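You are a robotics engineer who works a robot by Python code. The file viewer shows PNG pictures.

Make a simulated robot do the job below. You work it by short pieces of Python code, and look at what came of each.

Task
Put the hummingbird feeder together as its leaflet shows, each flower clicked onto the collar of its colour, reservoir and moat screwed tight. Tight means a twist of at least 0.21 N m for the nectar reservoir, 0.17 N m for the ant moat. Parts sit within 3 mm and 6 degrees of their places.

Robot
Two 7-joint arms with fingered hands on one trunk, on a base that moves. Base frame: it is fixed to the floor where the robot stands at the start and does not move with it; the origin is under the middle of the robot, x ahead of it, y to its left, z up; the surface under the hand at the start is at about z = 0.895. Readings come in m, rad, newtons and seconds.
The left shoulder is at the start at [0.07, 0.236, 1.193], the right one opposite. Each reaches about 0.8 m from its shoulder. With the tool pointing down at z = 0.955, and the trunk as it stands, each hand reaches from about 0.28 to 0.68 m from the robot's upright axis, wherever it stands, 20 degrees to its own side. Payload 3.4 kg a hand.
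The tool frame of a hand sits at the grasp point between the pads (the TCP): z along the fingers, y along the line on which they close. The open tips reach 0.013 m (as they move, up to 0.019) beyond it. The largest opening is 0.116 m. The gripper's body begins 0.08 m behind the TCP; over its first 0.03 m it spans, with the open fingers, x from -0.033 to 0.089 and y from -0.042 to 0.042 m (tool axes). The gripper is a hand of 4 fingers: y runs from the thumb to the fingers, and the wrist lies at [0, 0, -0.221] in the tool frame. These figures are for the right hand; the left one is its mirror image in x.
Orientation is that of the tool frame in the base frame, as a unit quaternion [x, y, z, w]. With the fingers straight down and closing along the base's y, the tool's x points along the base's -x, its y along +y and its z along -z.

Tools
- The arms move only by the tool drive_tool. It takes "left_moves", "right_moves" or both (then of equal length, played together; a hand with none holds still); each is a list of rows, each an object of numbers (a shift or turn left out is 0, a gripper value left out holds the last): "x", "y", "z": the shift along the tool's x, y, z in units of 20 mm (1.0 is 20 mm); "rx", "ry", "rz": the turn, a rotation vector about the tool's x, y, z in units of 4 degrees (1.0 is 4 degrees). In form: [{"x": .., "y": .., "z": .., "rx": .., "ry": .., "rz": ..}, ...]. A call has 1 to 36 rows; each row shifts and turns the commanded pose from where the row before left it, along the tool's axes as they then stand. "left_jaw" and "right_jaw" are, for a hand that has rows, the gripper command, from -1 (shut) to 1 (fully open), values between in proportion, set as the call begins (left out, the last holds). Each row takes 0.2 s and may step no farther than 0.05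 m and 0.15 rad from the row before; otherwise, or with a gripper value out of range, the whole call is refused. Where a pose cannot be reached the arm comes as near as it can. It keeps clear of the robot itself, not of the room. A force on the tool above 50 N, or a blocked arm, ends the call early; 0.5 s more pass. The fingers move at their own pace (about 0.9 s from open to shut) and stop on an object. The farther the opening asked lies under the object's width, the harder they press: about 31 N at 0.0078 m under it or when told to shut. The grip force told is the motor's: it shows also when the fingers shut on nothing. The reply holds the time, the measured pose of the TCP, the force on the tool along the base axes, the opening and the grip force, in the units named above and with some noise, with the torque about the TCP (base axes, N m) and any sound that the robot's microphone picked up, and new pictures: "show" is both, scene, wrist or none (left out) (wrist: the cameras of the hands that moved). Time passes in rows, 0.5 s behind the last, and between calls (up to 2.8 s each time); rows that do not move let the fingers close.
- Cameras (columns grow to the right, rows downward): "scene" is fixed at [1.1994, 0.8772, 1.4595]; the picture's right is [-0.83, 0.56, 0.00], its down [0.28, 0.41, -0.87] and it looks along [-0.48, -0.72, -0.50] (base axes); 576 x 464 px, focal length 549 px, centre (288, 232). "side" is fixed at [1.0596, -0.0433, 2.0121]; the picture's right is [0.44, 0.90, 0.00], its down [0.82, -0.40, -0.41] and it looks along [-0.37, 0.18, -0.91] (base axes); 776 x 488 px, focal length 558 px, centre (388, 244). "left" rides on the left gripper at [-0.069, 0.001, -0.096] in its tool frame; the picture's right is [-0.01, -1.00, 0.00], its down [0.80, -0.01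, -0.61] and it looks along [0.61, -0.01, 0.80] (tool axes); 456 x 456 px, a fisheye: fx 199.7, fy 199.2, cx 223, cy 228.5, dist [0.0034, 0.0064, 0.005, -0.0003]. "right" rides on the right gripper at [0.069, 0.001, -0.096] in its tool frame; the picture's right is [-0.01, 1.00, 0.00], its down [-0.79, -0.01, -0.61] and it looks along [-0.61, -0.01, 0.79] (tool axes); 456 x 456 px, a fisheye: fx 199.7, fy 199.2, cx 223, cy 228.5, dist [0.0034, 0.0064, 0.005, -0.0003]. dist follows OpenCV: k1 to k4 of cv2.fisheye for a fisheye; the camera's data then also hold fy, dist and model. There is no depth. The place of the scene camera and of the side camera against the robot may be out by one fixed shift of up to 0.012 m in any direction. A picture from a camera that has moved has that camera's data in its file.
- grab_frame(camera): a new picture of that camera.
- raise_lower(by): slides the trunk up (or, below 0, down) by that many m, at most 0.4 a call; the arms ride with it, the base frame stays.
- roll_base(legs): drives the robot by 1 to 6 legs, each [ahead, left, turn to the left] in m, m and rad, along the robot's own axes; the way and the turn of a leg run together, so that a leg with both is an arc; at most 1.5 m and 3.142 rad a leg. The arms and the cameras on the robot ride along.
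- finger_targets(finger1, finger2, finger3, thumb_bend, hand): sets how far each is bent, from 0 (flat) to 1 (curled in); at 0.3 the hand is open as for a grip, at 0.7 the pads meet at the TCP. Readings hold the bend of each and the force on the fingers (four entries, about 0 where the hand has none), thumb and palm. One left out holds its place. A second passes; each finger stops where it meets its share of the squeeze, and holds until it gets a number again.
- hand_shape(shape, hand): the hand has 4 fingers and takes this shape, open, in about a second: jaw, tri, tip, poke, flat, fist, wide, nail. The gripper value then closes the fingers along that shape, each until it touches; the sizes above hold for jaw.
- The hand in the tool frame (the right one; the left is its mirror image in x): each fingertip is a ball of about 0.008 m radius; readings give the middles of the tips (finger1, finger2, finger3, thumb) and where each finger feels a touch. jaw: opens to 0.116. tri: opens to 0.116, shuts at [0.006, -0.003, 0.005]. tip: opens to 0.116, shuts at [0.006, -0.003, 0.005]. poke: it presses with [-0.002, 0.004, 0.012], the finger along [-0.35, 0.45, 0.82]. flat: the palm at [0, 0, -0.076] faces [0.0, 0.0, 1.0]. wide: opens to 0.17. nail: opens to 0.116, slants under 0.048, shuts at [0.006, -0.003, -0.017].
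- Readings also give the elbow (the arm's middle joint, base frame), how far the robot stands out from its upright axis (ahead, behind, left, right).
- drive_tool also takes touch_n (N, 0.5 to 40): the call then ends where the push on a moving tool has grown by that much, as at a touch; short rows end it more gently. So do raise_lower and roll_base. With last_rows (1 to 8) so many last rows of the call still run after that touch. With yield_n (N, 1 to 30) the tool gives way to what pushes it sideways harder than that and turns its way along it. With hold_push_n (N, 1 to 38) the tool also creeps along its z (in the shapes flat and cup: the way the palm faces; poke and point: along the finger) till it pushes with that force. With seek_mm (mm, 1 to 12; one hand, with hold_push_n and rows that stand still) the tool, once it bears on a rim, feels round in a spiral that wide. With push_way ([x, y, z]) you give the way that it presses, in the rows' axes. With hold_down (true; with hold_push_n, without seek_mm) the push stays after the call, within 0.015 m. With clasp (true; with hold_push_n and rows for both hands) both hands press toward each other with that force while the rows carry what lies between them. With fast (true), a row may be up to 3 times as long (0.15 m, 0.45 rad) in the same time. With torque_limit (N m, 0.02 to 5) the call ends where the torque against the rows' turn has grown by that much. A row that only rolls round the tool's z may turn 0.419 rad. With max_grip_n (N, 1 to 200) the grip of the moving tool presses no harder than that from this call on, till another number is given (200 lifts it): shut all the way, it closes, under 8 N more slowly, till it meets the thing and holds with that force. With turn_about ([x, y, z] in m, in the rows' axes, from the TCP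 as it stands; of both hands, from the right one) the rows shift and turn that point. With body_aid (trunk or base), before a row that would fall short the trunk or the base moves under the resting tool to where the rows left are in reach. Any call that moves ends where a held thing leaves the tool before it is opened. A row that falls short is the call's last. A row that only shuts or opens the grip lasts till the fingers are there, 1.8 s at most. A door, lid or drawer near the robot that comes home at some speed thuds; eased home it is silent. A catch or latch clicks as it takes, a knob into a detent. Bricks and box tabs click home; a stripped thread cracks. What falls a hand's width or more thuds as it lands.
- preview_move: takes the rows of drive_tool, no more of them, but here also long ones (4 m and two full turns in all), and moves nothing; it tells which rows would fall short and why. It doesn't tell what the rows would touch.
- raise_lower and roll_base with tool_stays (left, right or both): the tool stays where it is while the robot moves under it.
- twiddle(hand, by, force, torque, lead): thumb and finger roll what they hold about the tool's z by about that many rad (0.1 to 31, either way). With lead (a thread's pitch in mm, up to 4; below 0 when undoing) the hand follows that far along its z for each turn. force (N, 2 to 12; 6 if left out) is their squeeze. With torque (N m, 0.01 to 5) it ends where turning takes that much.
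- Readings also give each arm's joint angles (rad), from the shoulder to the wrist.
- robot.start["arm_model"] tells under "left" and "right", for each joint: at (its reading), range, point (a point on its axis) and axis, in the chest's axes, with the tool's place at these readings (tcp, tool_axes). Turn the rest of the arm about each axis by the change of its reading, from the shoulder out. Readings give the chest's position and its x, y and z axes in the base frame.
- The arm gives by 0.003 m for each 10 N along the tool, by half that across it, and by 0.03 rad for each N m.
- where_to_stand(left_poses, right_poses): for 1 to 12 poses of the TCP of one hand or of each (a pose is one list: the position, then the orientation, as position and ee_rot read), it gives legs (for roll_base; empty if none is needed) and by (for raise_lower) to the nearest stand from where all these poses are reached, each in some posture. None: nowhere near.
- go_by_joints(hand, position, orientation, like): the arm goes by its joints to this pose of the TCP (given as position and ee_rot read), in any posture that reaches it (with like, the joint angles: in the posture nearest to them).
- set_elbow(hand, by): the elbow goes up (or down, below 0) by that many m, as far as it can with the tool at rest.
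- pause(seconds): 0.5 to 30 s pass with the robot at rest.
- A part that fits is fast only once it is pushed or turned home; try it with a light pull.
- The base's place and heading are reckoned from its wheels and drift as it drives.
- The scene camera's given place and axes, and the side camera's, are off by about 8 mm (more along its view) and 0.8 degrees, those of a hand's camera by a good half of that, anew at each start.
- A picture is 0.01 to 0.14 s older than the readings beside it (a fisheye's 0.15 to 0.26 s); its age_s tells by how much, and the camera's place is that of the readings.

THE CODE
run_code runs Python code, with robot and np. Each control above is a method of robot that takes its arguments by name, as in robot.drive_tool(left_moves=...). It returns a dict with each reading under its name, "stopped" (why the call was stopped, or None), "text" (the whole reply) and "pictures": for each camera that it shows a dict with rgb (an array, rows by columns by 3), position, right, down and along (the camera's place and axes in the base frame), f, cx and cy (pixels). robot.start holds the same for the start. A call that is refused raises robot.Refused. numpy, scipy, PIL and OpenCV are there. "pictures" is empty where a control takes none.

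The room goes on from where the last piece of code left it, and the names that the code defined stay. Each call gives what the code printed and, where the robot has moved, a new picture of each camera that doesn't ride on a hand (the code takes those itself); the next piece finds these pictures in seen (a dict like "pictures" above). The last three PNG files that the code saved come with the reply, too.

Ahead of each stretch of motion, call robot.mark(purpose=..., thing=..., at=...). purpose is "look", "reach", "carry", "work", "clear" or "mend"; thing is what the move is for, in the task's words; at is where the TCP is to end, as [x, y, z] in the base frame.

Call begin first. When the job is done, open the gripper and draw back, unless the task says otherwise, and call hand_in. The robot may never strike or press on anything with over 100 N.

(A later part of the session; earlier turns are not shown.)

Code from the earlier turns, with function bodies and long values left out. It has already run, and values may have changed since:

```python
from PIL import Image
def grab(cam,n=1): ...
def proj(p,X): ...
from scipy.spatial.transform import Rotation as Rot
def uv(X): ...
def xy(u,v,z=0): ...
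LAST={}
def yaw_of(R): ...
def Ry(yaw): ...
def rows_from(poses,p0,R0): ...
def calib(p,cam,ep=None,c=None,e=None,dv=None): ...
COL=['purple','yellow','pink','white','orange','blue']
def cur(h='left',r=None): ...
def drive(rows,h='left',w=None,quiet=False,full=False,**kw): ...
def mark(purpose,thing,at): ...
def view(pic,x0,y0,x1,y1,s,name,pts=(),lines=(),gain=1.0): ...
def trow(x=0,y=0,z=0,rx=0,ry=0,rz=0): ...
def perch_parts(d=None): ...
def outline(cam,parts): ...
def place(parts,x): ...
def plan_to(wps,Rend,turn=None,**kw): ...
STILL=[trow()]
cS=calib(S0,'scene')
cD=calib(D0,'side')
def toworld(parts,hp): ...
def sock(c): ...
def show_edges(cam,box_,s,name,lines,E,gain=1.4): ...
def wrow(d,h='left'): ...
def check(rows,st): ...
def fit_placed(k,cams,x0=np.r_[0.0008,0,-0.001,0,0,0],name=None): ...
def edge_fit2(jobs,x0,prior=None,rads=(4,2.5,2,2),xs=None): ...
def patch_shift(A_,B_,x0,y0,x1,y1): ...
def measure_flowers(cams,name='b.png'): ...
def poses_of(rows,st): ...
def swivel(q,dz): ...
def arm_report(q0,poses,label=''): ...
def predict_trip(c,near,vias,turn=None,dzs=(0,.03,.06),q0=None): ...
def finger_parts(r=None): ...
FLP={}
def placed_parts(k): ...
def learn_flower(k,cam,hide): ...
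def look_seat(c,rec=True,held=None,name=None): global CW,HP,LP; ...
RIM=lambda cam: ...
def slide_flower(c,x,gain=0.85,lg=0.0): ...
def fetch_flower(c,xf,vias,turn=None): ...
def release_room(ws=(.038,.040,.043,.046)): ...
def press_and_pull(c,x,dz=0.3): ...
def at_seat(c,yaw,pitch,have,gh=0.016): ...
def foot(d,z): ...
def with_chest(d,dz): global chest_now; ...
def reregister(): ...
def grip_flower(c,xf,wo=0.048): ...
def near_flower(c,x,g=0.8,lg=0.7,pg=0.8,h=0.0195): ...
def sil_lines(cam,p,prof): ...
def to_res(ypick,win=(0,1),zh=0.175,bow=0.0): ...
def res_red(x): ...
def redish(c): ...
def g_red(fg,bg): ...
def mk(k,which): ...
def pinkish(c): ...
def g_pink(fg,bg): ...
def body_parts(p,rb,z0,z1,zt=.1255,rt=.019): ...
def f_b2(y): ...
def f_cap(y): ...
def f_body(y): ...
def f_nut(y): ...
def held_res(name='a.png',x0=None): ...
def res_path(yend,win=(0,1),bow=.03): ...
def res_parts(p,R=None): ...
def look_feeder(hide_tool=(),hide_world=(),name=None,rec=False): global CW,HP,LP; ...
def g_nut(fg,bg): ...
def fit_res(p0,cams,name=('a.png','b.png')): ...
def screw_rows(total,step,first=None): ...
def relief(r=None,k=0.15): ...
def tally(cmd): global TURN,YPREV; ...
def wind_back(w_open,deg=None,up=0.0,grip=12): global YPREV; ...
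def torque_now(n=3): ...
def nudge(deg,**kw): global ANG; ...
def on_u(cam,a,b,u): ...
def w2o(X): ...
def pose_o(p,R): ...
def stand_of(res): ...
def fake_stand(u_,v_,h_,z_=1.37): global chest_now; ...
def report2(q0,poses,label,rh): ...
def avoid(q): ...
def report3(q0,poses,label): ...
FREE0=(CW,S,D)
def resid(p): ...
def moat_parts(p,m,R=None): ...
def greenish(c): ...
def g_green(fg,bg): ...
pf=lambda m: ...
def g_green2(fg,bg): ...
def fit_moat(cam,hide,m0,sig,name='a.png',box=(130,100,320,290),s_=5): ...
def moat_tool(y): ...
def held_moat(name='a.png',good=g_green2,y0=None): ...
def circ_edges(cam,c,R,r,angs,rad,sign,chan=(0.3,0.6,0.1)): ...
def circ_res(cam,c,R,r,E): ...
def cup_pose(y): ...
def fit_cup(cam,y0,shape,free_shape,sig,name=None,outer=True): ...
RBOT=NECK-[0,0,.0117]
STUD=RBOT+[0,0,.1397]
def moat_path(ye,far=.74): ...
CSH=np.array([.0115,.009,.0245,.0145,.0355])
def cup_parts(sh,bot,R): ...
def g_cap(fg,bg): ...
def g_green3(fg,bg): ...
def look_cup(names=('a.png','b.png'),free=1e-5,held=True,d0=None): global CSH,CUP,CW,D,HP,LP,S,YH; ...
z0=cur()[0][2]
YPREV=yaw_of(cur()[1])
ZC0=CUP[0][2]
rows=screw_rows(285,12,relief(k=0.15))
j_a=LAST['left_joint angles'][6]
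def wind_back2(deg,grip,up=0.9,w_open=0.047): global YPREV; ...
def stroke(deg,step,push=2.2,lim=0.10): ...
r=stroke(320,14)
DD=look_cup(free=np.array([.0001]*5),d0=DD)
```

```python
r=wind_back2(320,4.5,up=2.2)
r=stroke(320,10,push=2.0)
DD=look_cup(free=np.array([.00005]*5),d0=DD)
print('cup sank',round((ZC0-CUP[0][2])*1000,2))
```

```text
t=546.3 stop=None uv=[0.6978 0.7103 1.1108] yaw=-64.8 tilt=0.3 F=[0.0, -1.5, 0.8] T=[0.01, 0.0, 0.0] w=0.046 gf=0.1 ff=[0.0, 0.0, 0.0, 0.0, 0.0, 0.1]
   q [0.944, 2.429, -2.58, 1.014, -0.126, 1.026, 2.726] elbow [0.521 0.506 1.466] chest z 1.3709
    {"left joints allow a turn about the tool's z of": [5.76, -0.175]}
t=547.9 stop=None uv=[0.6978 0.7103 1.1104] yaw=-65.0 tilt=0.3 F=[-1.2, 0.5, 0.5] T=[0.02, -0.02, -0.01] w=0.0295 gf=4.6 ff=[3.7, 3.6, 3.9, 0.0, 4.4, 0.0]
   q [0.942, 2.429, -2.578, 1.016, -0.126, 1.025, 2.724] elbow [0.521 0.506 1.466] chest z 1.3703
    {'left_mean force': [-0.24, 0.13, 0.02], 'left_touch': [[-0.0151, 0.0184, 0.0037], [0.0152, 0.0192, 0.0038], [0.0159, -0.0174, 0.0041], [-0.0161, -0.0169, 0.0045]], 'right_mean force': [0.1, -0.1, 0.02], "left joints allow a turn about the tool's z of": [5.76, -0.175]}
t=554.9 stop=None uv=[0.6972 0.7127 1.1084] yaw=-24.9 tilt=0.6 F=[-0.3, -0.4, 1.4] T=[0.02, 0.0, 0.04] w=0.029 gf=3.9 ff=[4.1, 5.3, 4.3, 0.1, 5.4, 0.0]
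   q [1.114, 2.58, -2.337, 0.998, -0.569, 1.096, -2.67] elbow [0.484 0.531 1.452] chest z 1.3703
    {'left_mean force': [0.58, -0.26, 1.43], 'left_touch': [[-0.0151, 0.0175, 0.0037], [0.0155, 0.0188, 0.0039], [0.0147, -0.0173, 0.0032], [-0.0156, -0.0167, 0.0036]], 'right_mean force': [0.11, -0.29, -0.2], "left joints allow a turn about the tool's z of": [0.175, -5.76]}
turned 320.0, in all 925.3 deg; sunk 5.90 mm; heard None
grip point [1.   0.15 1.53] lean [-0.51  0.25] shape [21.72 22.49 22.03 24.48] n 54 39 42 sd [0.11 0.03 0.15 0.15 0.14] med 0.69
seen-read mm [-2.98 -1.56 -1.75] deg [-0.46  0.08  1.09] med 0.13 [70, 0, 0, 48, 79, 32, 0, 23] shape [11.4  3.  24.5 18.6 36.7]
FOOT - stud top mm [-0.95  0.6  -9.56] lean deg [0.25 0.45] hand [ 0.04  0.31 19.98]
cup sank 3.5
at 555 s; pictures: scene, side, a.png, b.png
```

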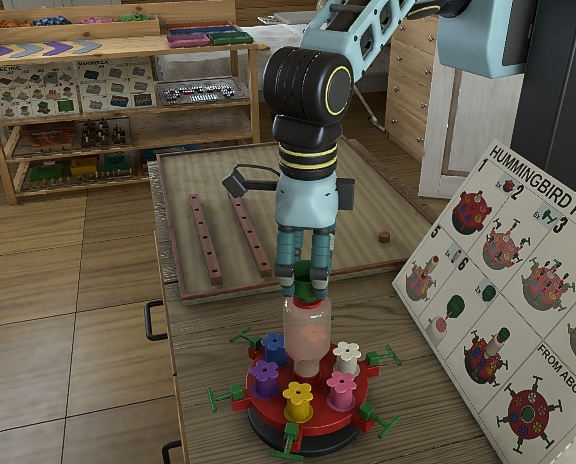

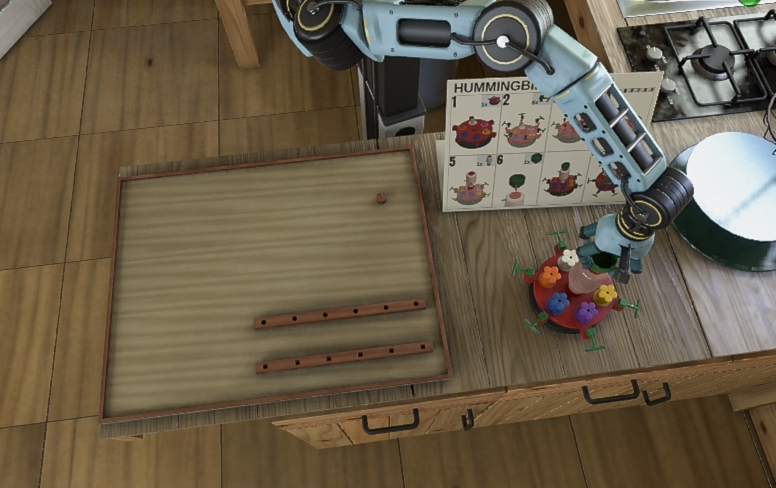

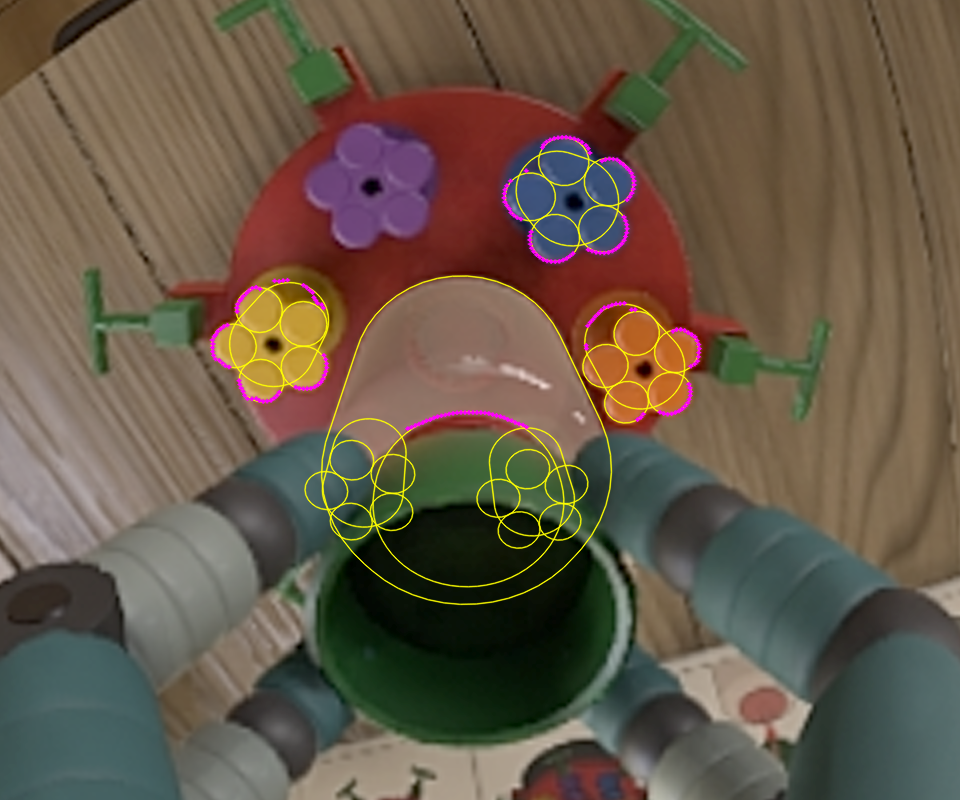

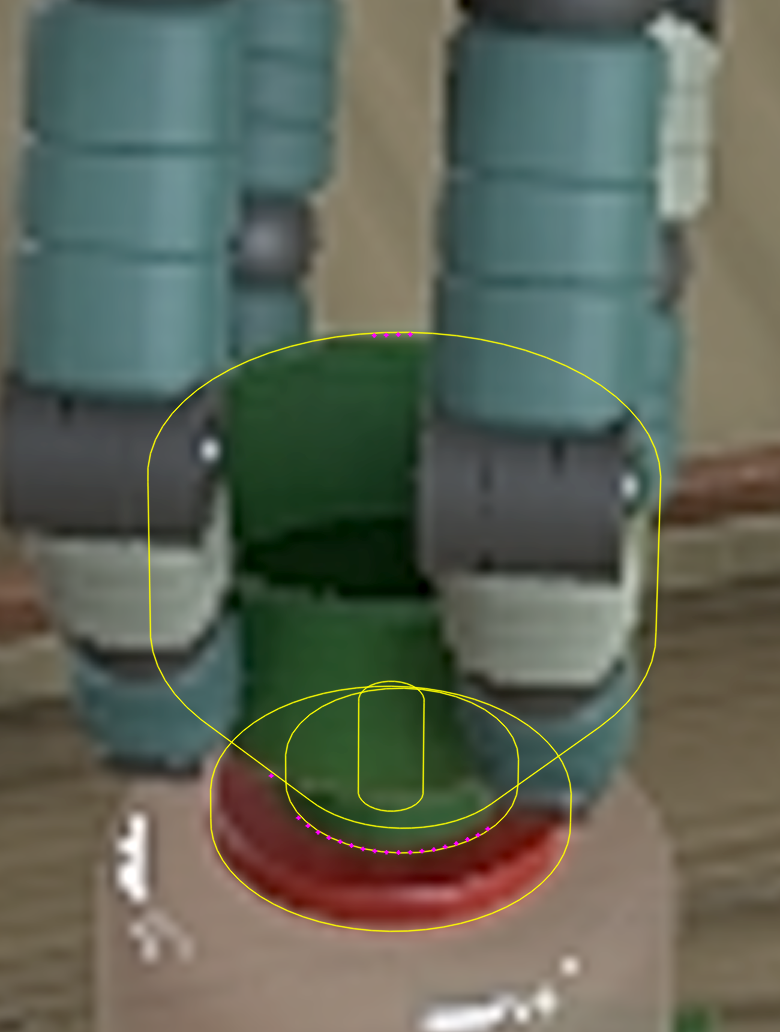

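```python
r=wind_back2(315,4.0,up=3.0)
r=stroke(252,7,push=1.8,lim=0.10)
DD=look_cup(free=np.array([.00005]*5),d0=DD)
print('cup sank',round((ZC0-CUP[0][2])*1000,2))
```

```text
t=558.5 stop=None uv=[0.6985 0.7107 1.1101] yaw=-69.8 tilt=0.5 F=[0.5, 0.8, 0.9] T=[-0.02, 0.01, -0.03] w=0.0462 gf=0.1 ff=[0.0, 0.0, 0.1, 0.0, 0.0, 0.0]
   q [0.942, 2.428, -2.58, 1.011, -0.122, 1.035, 2.641] elbow [0.517 0.506 1.469] chest z 1.37
    {"left joints allow a turn about the tool's z of": [5.76, -0.349]}
t=559.9 stop=None uv=[0.6986 0.7107 1.1097] yaw=-69.8 tilt=0.5 F=[-0.6, -0.8, -0.4] T=[-0.01, 0.01, 0.04] w=0.0281 gf=3.6 ff=[3.0, 3.2, 4.0, 0.0, 2.4, 0.1]
   q [0.942, 2.428, -2.58, 1.011, -0.122, 1.033, 2.641] elbow [0.517 0.506 1.469] chest z 1.37
    {'left_mean force': [-0.11, 0.03, 0.19], 'left_touch': [[-0.015, 0.018, 0.0036], [0.0146, 0.0207, 0.0045], [0.016, -0.0189, 0.0047], [-0.0154, -0.0173, 0.0046]], 'right_mean force': [-0.18, -0.29, -0.01], "left joints allow a turn about the tool's z of": [5.76, -0.349]}
t=565.3 stop=stopped in row 25 (left hand): the torque grew by the amount asked; the commanded pose is now the measured one uv=[0.697  0.7133 1.1097] yaw=132.2 tilt=0.4 F=[0.7, 2.8, -0.3] T=[0.02, -0.04, -0.16] w=0.0298 gf=4.3 ff=[5.9, 3.4, 5.3, 0.1, 4.0, 0.1]
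   q [1.098, 2.569, -2.356, 0.997, -0.539, 1.093, 0.059] elbow [0.489 0.53  1.454] chest z 1.3699
    {'left_touch': [[-0.0159, 0.0177, 0.0035], [0.0137, 0.0203, 0.005], [0.0163, -0.0177, 0.0045], [-0.0152, -0.0165, 0.0035]], "left joints allow a turn about the tool's z of": [2.967, -2.967], 'stopped in row 25 (left hand)': 'the torque grew by the amount asked; the commanded pose is now the measured one'}
turned 158.0, in all 1083.3 deg; sunk 4.60 mm; heard None
grip point [ 1.82 -0.42  3.11] lean [0.47 0.2 ] shape [21.72 22.49 22.03 24.48] n 54 44 42 sd [0.1  0.03 0.15 0.13 0.13] med 0.6
seen-read mm [-4.08 -3.51 -2.08] deg [ 0.19 -0.16 -2.97] med 0.122 [70, 89, 70, 29, 0, 30, 0, 42] shape [11.4  3.  24.5 18.5 36.7]
FOOT - stud top mm [  0.81  -1.13 -10.5 ] lean deg [-0.37 -0.01] hand [-0.84  0.02 20.61]
cup sank 4.45
at 565 s; pictures: scene, side, a.png, b.png
```

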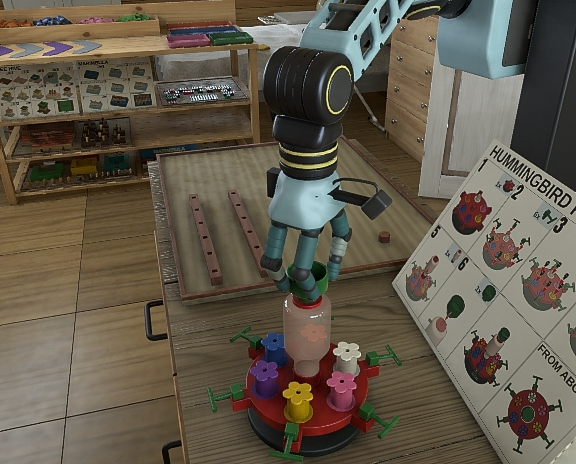

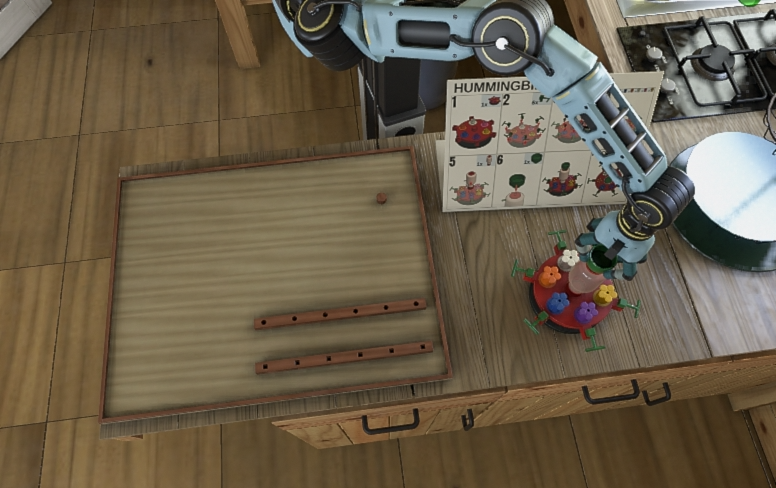

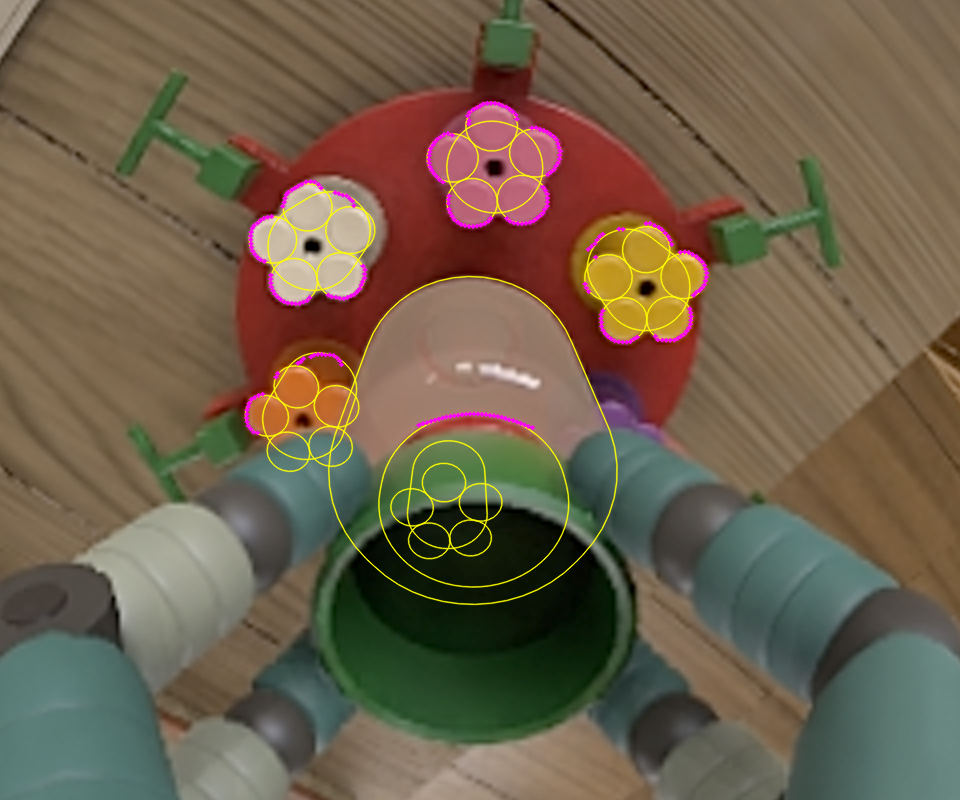

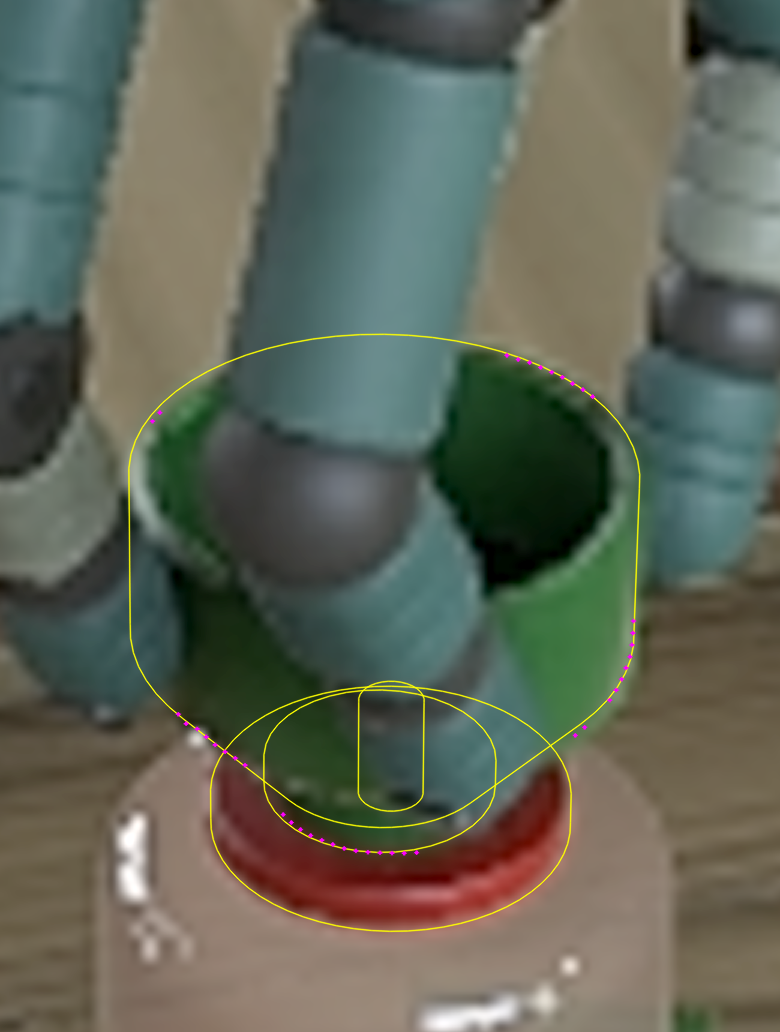

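```python
TQ=[(0.,-0.16)]; ANG=0.
r=nudge(2.6,w=0.0,max_grip_n=12)
T=torque_now(2)
```

```text
t=566.2 stop=None uv=[0.6968 0.713  1.1093] yaw=130.2 tilt=0.5 F=[0.9, 2.3, 0.2] T=[0.03, -0.03, 0.2] w=0.0292 gf=11.7 ff=[12.2, 11.7, 11.9, 0.0, 11.1, 0.1]
   q [1.098, 2.571, -2.351, 1.002, -0.548, 1.091, 0.028] elbow [0.489 0.53  1.454] chest z 1.3699
    {'left_touch': [[-0.0164, 0.019, 0.0036], [0.0153, 0.0198, 0.0035], [0.0163, -0.0183, 0.0036], [-0.0159, -0.0156, 0.0037]], "left joints allow a turn about the tool's z of": [2.967, -3.142]}
angle 2.6 Tz 0.2 heard None
t=567.2 stop=None uv=[0.6968 0.7131 1.1093] yaw=130.2 tilt=0.5 F=[1.1, 2.4, -0.1] T=[0.06, -0.06, 0.16] w=0.0289 gf=12.2 ff=[12.1, 11.9, 11.8, 0.0, 11.6, 0.1]
   q [1.096, 2.573, -2.351, 1.005, -0.548, 1.089, 0.03] elbow [0.489 0.53  1.454] chest z 1.3699
    {'left_mean force': [0.38, 2.16, -0.03], 'left_touch': [[-0.0165, 0.0181, 0.004], [0.0153, 0.0187, 0.004], [0.0161, -0.0186, 0.0047], [-0.0156, -0.016, 0.0044]], 'right_mean force': [-0.21, -0.05, 0.03]}
Tz [0.19, 0.16] mean 0.175
at 567 s; pictures: scene, side
```

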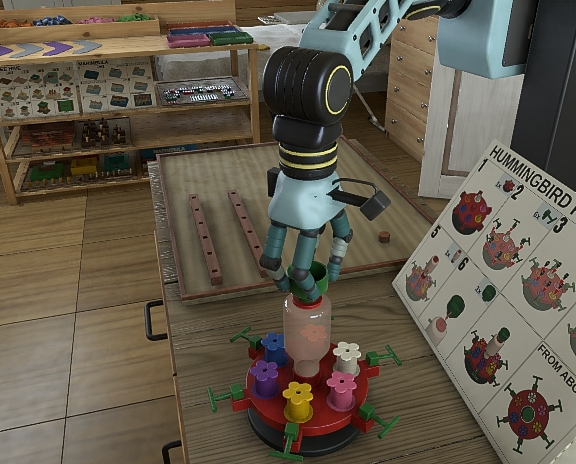

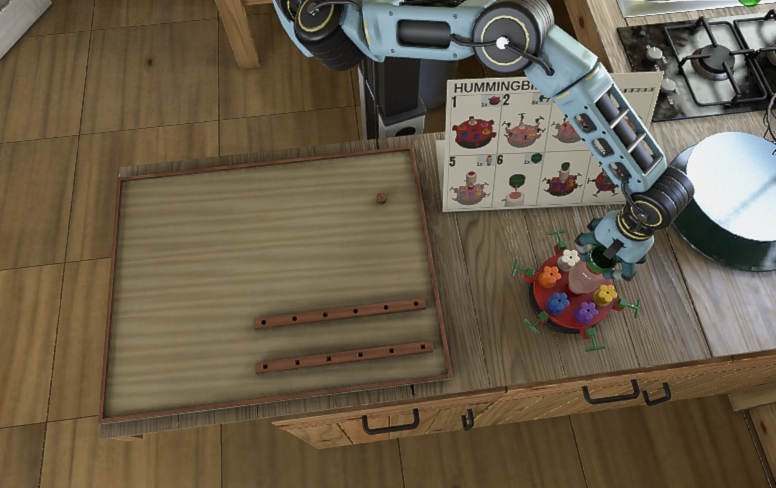

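```python
r=nudge(1.7)
T=torque_now(3)
```

```text
t=567.7 stop=None uv=[0.6969 0.7131 1.1093] yaw=128.5 tilt=0.6 F=[-1.1, 1.4, 0.3] T=[0.01, -0.02, 0.27] w=0.0287 gf=11.5 ff=[12.5, 13.3, 11.4, 0.0, 12.1, 0.1]
   q [1.087, 2.562, -2.367, 1.0, -0.522, 1.086, -0.009] elbow [0.489 0.526 1.451] chest z 1.3695
    {'left_touch': [[-0.0164, 0.0179, 0.0042], [0.0153, 0.0192, 0.0039], [0.0155, -0.0185, 0.0047], [-0.0153, -0.0166, 0.0044]], "left joints allow a turn about the tool's z of": [2.967, -3.142]}
angle 4.3 Tz 0.27 heard None
t=569.2 stop=None uv=[0.6968 0.7132 1.1094] yaw=128.5 tilt=0.5 F=[-1.5, -0.5, 0.1] T=[0.02, -0.02, 0.27] w=0.0286 gf=11.9 ff=[12.8, 13.7, 11.3, 0.1, 11.8, 0.0]
   q [1.087, 2.562, -2.368, 1.0, -0.52, 1.086, -0.01] elbow [0.489 0.526 1.451] chest z 1.3695
    {'left_mean force': [-1.23, 0.81, 0.21], 'left_touch': [[-0.0158, 0.0183, 0.0043], [0.0156, 0.0191, 0.0037], [0.0156, -0.0178, 0.0052], [-0.0157, -0.0158, 0.0042]], 'right_mean force': [0.0, 0.02, 0.03]}
Tz [0.27, 0.25, 0.27] mean 0.263
at 569 s; pictures: scene, side
```

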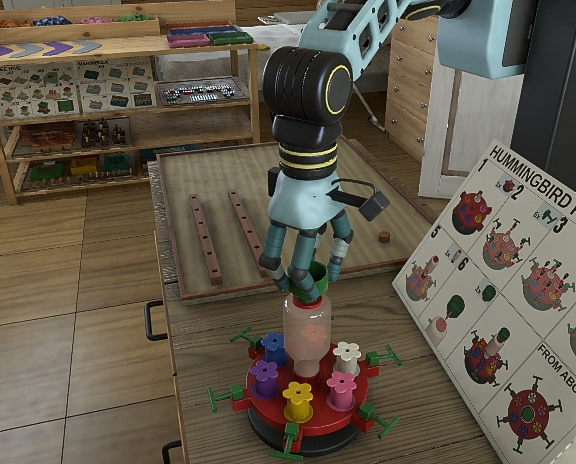

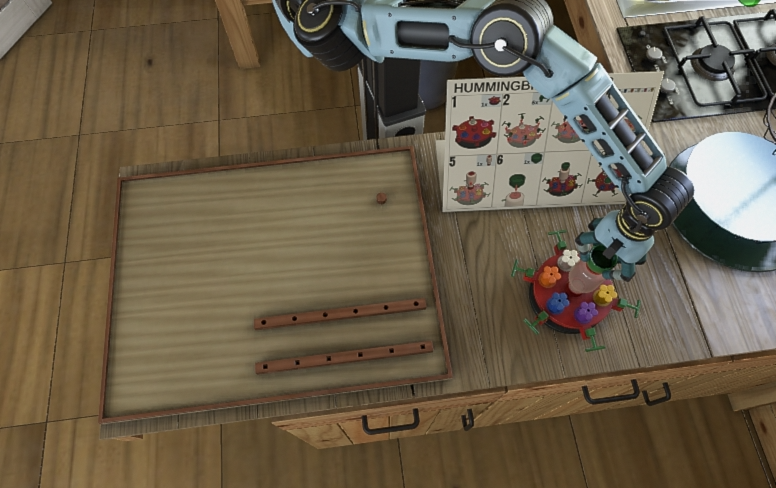

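```python
S=calib(grab('scene',8),'scene'); D=calib(grab('side',8),'side')
DD=look_cup(names=(None,None),free=np.array([.00005]*5),d0=DD)
for k in range(6):
    try: print(k,fit_placed(k,[S,D,CW]))
    except Exception as ex: print(k,'err',ex)
view(S,195,255,415,464,5,'b.png',gain=1.2)
```

```text
grip point [ 1.45 -0.17  2.76] lean [0.4  0.43] shape [21.72 22.49 22.03 24.48] n 54 44 43 sd [0.11 0.04 0.16 0.15 0.12] med 0.63
seen-read mm [-3.29 -3.64 -2.1 ] deg [ 0.2  -0.19  0.54] med 0.125 [70, 89, 70, 19, 0, 28, 0, 40] shape [11.4  3.  24.4 18.5 36.7]
FOOT - stud top mm [  0.86  -1.06 -10.46] lean deg [-0.31 -0.  ] hand [-0.33 -0.05 20.3 ]
0 err 0 is not in list
1 err 1 is not in list
2 err 2 is not in list
3 err 3 is not in list
4 err 4 is not in list
5 err 5 is not in list
at 569 s; pictures: b.png
```

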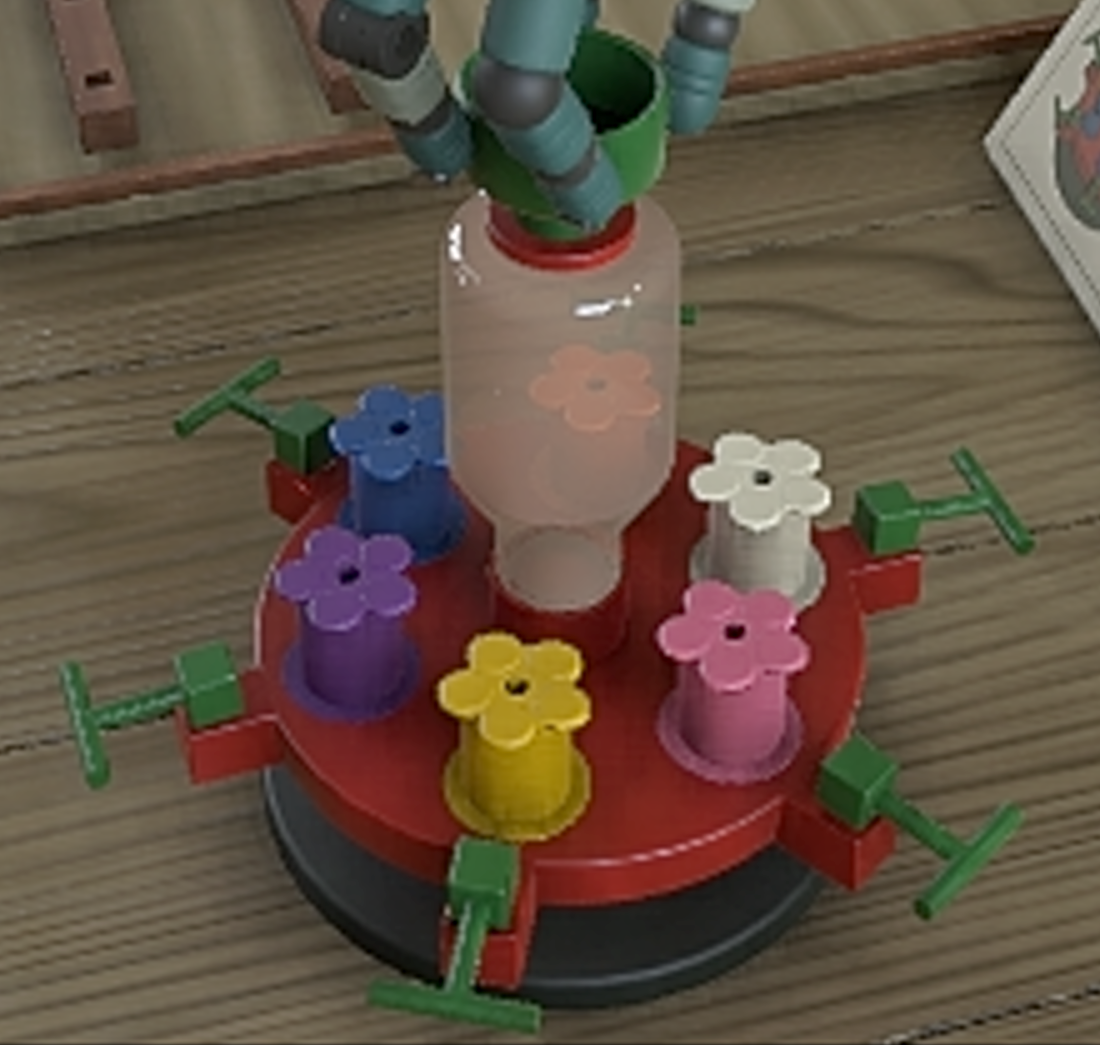

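```python
PFIT={}
for k in COL:
    try: PFIT[k]=fit_placed(k,[S,D])
    except Exception as ex: print(k,'err',ex)
print('with the hand camera')
for k in ('white','pink','yellow'):
    fit_placed(k,[S,D,CW])
ls=[]
for k,x in PFIT.items():
    ls+=outline(S,toworld(place([V_ for j,V_ in enumerate(perch_parts()) if j!=1],x),sock(k)))
view(S,195,300,415,464,5,'b.png',lines=ls,gain=1.2)
```

```text
purple [ 0.7 -0.4 -0.7] [ 0.1 -4.7  0.2] total 4.7 [126, 85] 0.077
yellow [ 1.   0.5 -0.3] [ 3.4 -2.3 -0.6] total 4.1 [117, 67] 0.157
pink [ 0.8  0.2 -0.9] [-2.8 -4.8 -1. ] total 5.7 [131, 0] 0.078
white [ 1.  -0.1 -0.4] [-0.1 -4.4  0.1] total 4.4 [104, 68] 0.105
orange [ 0.6 -0.3 -0.4] [-0.4 -3.6 -0. ] total 3.7 [10, 76] 0.196
blue [ 0.5  0.3 -1.3] [-0.3 -4.4  0.4] total 4.4 [83, 77] 0.117
with the hand camera
white [ 0.8 -0.1 -0.5] [-0.3 -4.2  0.1] total 4.2 [102, 68, 117] 0.092
pink [ 0.9 -0.5 -0.2] [-1.8 -3.7 -0.3] total 4.1 [132, 0, 125] 0.091
yellow [ 0.9  0.5 -0.2] [ 1.  -3.3 -0.2] total 3.5 [126, 69, 110] 0.14
at 569 s; pictures: b.png
```

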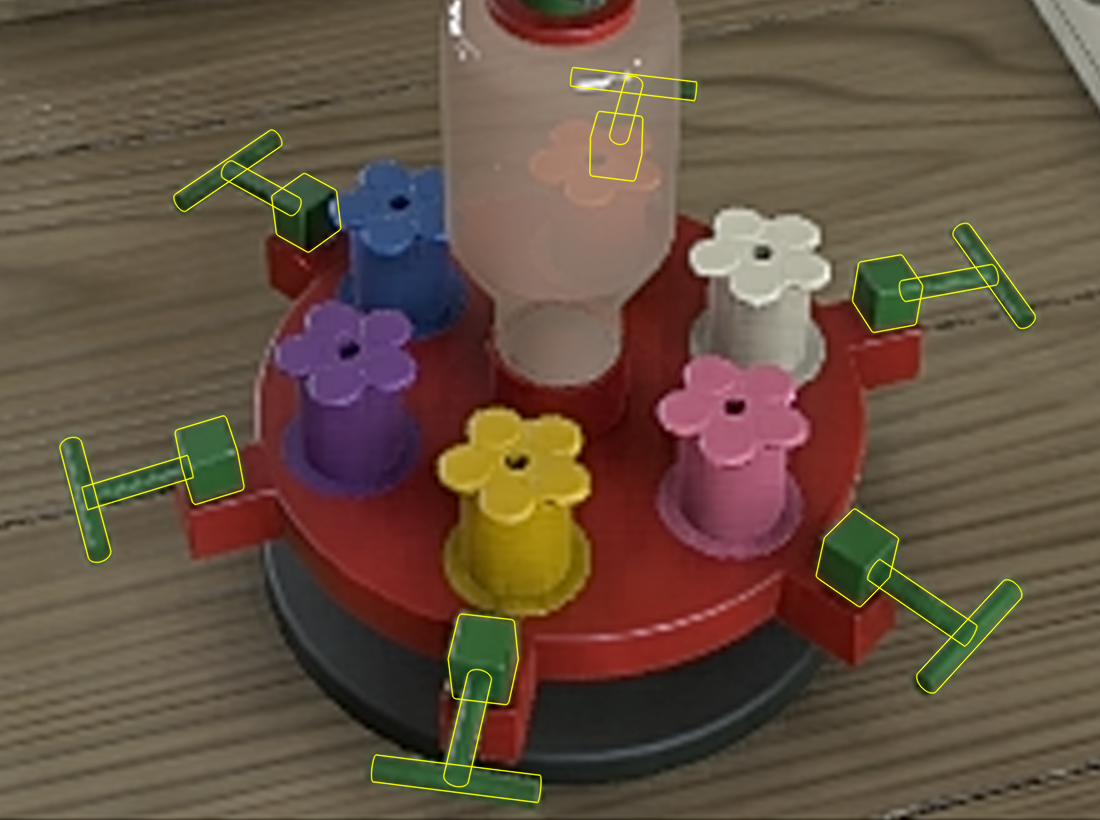

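```python
st=cur(); end=xy(.66,.50,1.20)
a=STILL+rows_from([(st[0]+[0,0,d],st[1]) for d in(.004,.016,.034)],*st); s=(st[0]+[0,0,.034],st[1])
b=plan_to([st[0]+[0,0,.058]+(end-st[0])*[.08,.08,0],st[0]+(end-st[0])*[.5,.5,.92],end],Ry(yaw_of(st[1])),turn=0,start=s,step=.04)
rows=a+b; print(robot.preview_move(left_moves=rows)['text'][:120]); print([uv(p).round(3) for p,_ in poses_of(rows,st)])
check(rows,st)
mark('clear','ant moat',end)
r=drive(rows+STILL,w=0.09)
S=calib(grab('scene',8),'scene'); D=calib(grab('side',8),'side')
view(S,195,235,415,464,4.5,'a.png',gain=1.2); view(D,500,205,660,365,6,'c.png',gain=1.2)
measure_flowers([S,D],name=None)
for k in COL: fit_placed(k,[S,D])
print('leaflet',patch_shift(cS,S,420,240,570,440),'tray',patch_shift(cS,S,170,275,260,305),patch_shift(cD,D,95,380,200,440))
# reservoir and moat, standing free
def allp(y):
    R=Rot.from_rotvec([y[3],y[4],0]); return res_parts(RBOT+y[:3],R)
cupf=lambda y:cup_parts(CSH,STUD+[0,0,-.0105]+y[5:8],Rot.from_rotvec([y[8],y[9],0]))
y0=np.zeros(10); jobs=[]
for cam in(S,D): jobs+=[(cam,lambda y:allp(y)['body'],g_pink,cupf(y0)+[V_ for k in FLP for V_ in placed_parts(k)]),(cam,lambda y:allp(y)['cap'][:1],g_cap,cupf(y0)),(cam,cupf,g_green3,[])]
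y,E,med,sd=edge_fit2(jobs,y0,prior=lambda y:y/np.r_[[.002]*3,.02,.02,[.002]*3,.05,.05],rads=(3,2,2),xs=np.r_[[1e-3]*3,.02,.02,[1e-3]*3,.02,.02])
print('reservoir off',(uv(y[:3])*1000).round(1),np.degrees(y[3:5]).round(1),'moat off',(uv(y[5:8])*1000).round(1),np.degrees(y[8:]).round(1),[len(e) for e in E])
show_edges(S,(265,250,350,395),7,'b.png',outline(S,allp(y)['body']+allp(y)['cap'][:1]+allp(y)['nut']+cupf(y)),np.vstack(E[:3]),gain=1.2)
```

```text
every row is in reach
left fingertips at the last pose, as now bent (base frame): [[0.757, 0.252, 1.197], [0.769, 0.216,
[array([0.697, 0.713, 1.109]), array([0.697, 0.713, 1.113]), array([0.697, 0.713, 1.125]), array([0.697, 0.713, 1.143]), array([0.695, 0.705, 1.158]), array([0.691, 0.679, 1.176]), array([0.685, 0.646, 1.186]), array([0.679, 0.611, 1.192]), array([0.673, 0.576, 1.196]), array([0.667, 0.541, 1.199]), array([0.662, 0.514, 1.2  ]), array([0.66, 0.5 , 1.2 ])]
t=573.1 stop=None uv=[0.6564 0.4996 1.1998] yaw=128.0 tilt=0.5 F=[0.4, -0.3, -0.2] T=[0.0, 0.0, 0.01] w=0.0901 gf=0.0 ff=[0.0, 0.1, 0.0, 0.1, 0.0, 0.0]
   q [-0.424, 2.566, -2.072, 2.026, 0.812, 0.991, -0.604] elbow [0.552 0.254 1.572] chest z 1.3696
    {"left joints allow a turn about the tool's z of": [2.269, -3.84]}
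yellow off mm [ 0.45 -0.57  1.31] deg [-0.8 -1.4 -0.4] [88, 49]
pink off mm [1.5  2.35 3.73] deg [-0.3 -0.8  1. ] [91, 23]
white off mm [ 0.37 -0.12  1.12] deg [-0.7 -0.4 -0.1] [67, 37]
orange off mm [-0.14  0.14  1.15] deg [-0.1 -0.9 -0.7] [46, 41]
blue off mm [ 1.64 -0.39  1.09] deg [-2.8 -0.4 -1.3] [64, 44]
purple off mm [ 0.35 -0.24  1.54] deg [-1.1 -1.   0.2] [80, 49]
purple [ 0.8 -0.4 -0.8] [-0.  -4.7  0.3] total 4.8 [126, 84] 0.078
yellow [ 1.1  0.6 -0.4] [ 2.3 -2.7 -0.7] total 3.7 [118, 66] 0.148
pink [ 0.7  0.2 -0.8] [-2.8 -5.  -1. ] total 5.8 [131, 21] 0.07
white [ 1.  -0.  -0.4] [-0.4 -4.2  0.1] total 4.2 [102, 68] 0.097
orange [ 0.7 -0.3 -0.3] [ 0.  -3.6 -0.1] total 3.6 [10, 76] 0.207
blue [ 0.6  0.4 -1.3] [-0.3 -4.4  0.3] total 4.4 [83, 77] 0.113
leaflet (array([ 0.19, -0.09], dtype=float32), 0.996) tray (array([ 0.19, -0.04], dtype=float32), 0.934) (array([-0.05, -0.18], dtype=float32), 0.99)
reservoir off [ -2.   -5.4 -11.4] [ 3.  -2.1] moat off [0.4 0.8 0.8] [-0.2 -0.6] [57, 43, 132, 3, 0, 80]
at 573 s; pictures: scene, side, a.png, c.png, b.png
```

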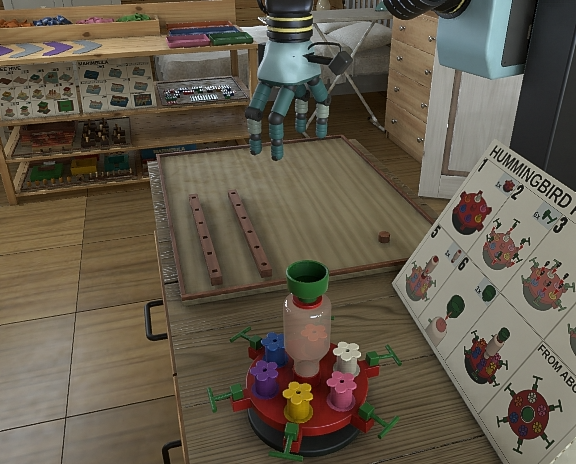

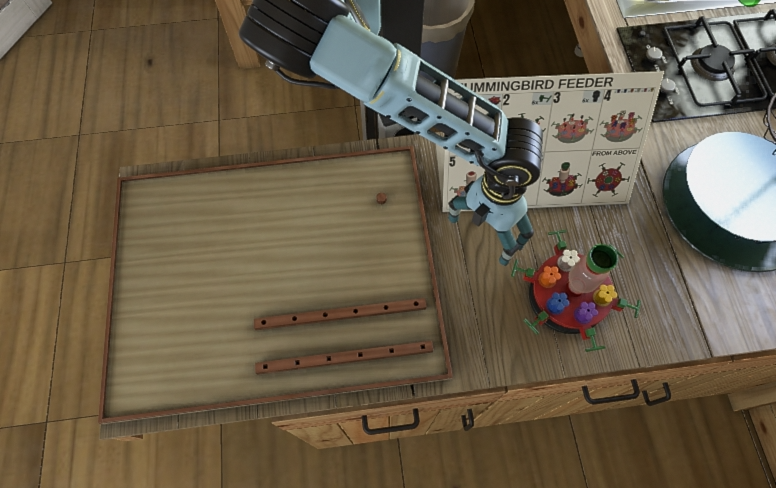

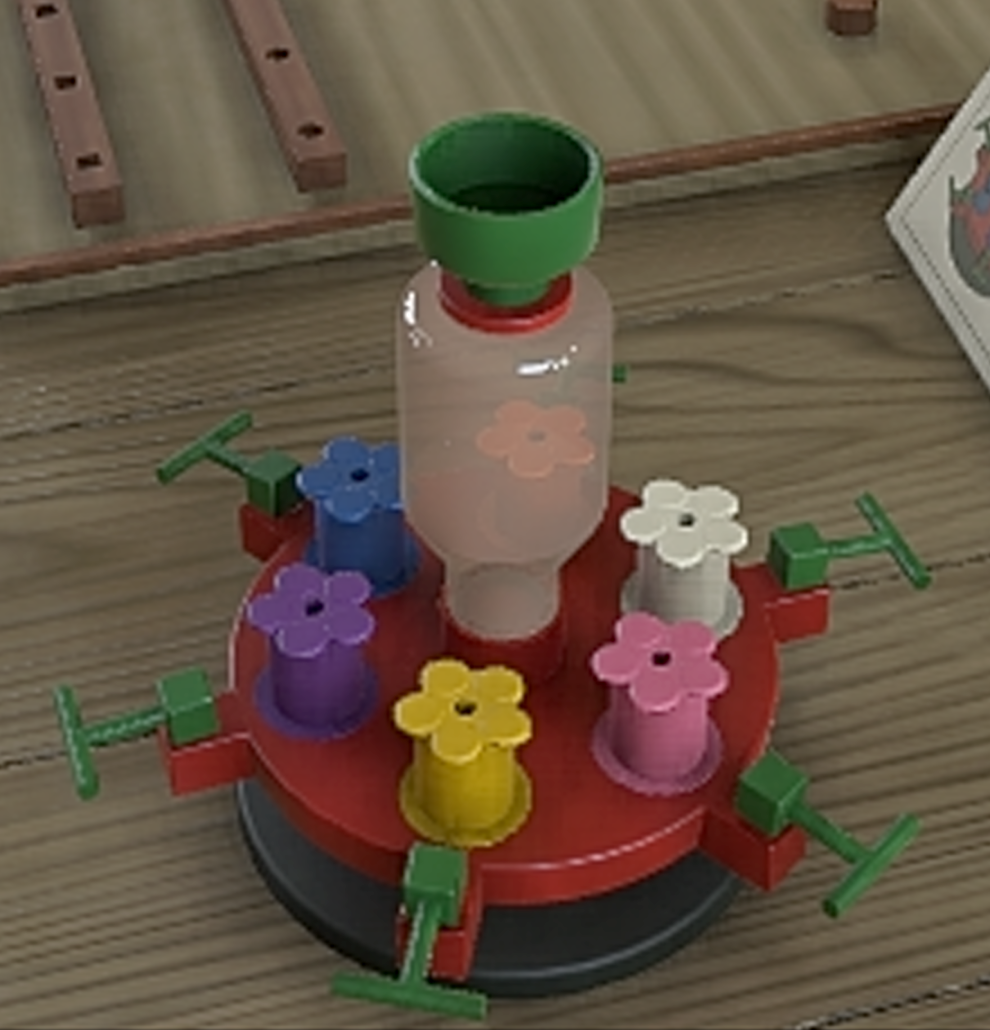

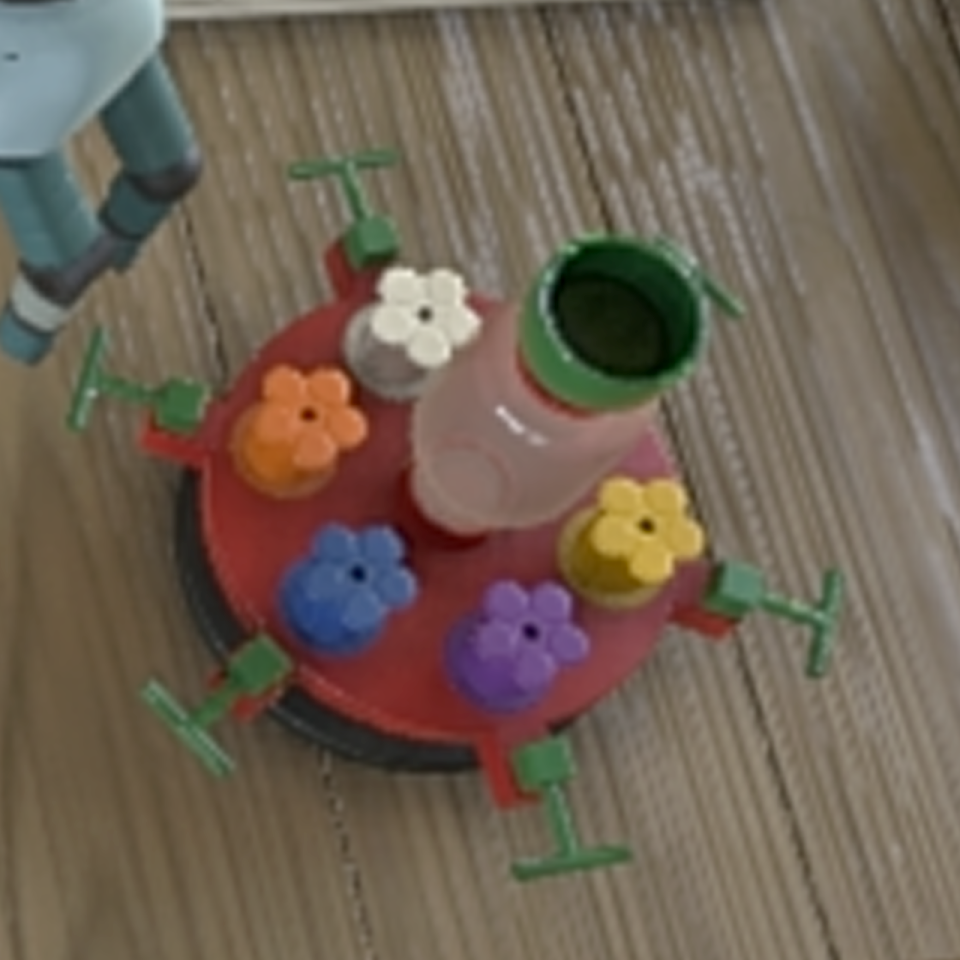

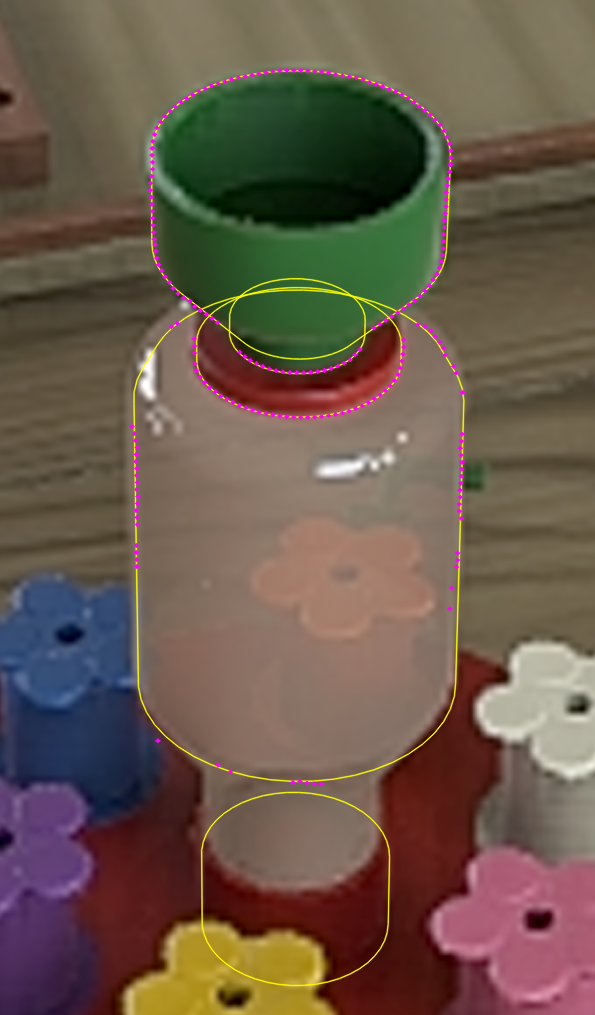

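```python
CW0,S0_,D0_=FREE0
print('reservoir body, scene',patch_shift(S0_,S,282,312,334,352),' nut',patch_shift(S0_,S,292,352,324,380),' side',patch_shift(D0_,D,566,275,596,297))
print('pink flower, scene',patch_shift(S0_,S,324,370,360,412),' pink perch',patch_shift(S0_,S,356,400,404,442))
for nm,cams in (('scene+hand(moat)',[S,CW]),('scene+hand(res)',[S,CW0]),('all',[S,D0_,CW,CW0]),('hand views',[CW,CW0])):
    print(nm,end=': '); xk=fit_placed('pink',cams)
xk=fit_placed('pink',[S,D0_,CW,CW0])
PP=toworld(place([V_ for j,V_ in enumerate(perch_parts()) if j!=1],xk),sock('pink'))
ims=[]
for cam in(S,CW,CW0):
    q=proj(cam,np.vstack(PP).mean(0)); ims.append(view(cam,*(np.r_[q-30,q+30].round()),8,None,lines=outline(cam,PP),gain=1.3))
Image.fromarray(np.hstack(ims)).save('a.png')
for k in ('white','purple','yellow','blue','orange'): fit_placed(k,[S,D,CW0] if k in('white','purple','yellow') else [S,D])
print([ (k,globals()[k]['rgb'].shape) for k in ('cSP','cS9','cs2','cs_')])
for k in ('cSP','cs2','cs_'):
    print(k,patch_shift(globals()[k],S,368,408,404,442))
```

```text
reservoir body, scene (array([-0.  , -0.05], dtype=float32), 0.996)  nut (array([-0.  , -0.04], dtype=float32), 0.998)  side (array([-0.08,  0.03], dtype=float32), 0.998)
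pink flower, scene (array([ 0.03, -0.1 ], dtype=float32), 0.997)  pink perch (array([-0.01, -0.  ], dtype=float32), 0.993)
scene+hand(moat): pink [ 0.9 -0.4 -0.2] [-1.8 -3.7 -0.3] total 4.2 [133, 125] 0.093
scene+hand(res): pink [ 1.2 -0.7 -0. ] [-1.1 -2.6  0. ] total 2.9 [132, 119] 0.118
all: pink [ 1.1 -0.7  0. ] [-1.  -2.8 -0. ] total 3.0 [132, 11, 126, 119] 0.113
hand views: pink [ 1.4 -0.9  0.6] [-0.7 -2.   0. ] total 2.2 [127, 120] 0.111
pink [ 1.1 -0.7  0. ] [-1.  -2.8 -0. ] total 3.0 [132, 11, 126, 119] 0.113
white [ 1.1 -0.  -0.4] [-0.4 -4.3 -0.2] total 4.4 [103, 68, 94] 0.093
purple [ 0.7 -0.7 -1. ] [-0.4 -5.4  0.6] total 5.4 [124, 84, 90] 0.112
yellow [ 1.1  0.6 -0.4] [ 0.6 -3.4 -0.4] total 3.5 [128, 68, 115] 0.132
blue [ 0.6  0.4 -1.3] [-0.3 -4.4  0.3] total 4.4 [83, 77] 0.113
orange [ 0.7 -0.3 -0.3] [ 0.  -3.6 -0.1] total 3.6 [10, 76] 0.207
[('cSP', (464, 576, 3)), ('cS9', (464, 576, 3)), ('cs2', (464, 576, 3)), ('cs_', (464, 576, 3))]
cSP (array([-0.11,  0.01], dtype=float32), 0.984)
cs2 (array([-0.07,  0.02], dtype=float32), 0.983)
cs_ (array([-0.12,  0.03], dtype=float32), 0.981)
at 573 s; pictures: a.png
```

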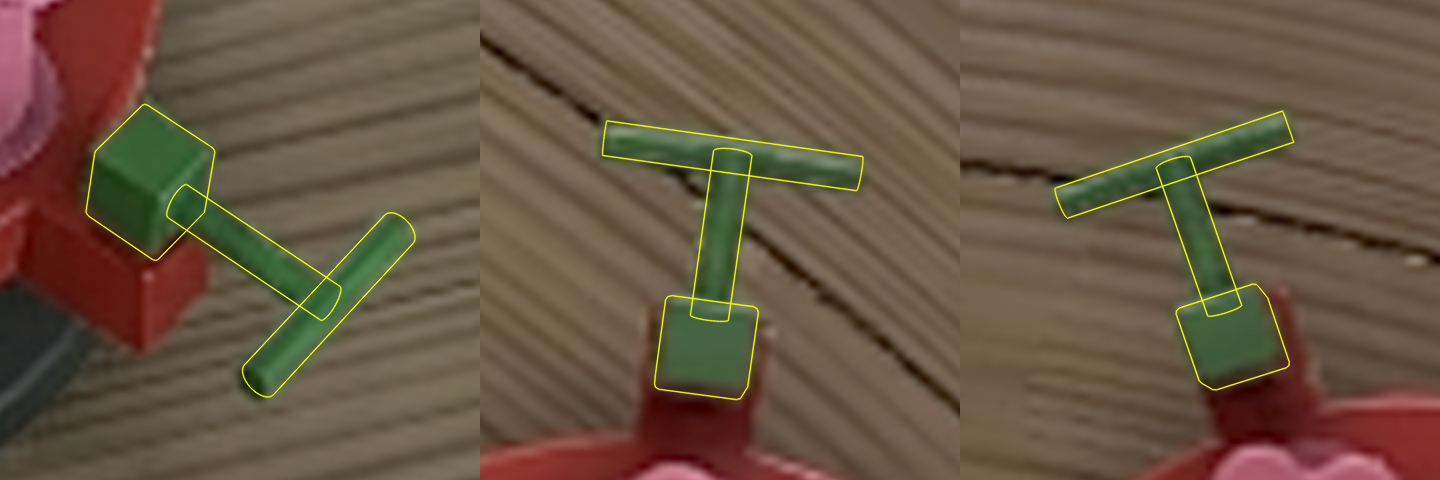

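Request:
hand_in()

```text
Handed in.
```

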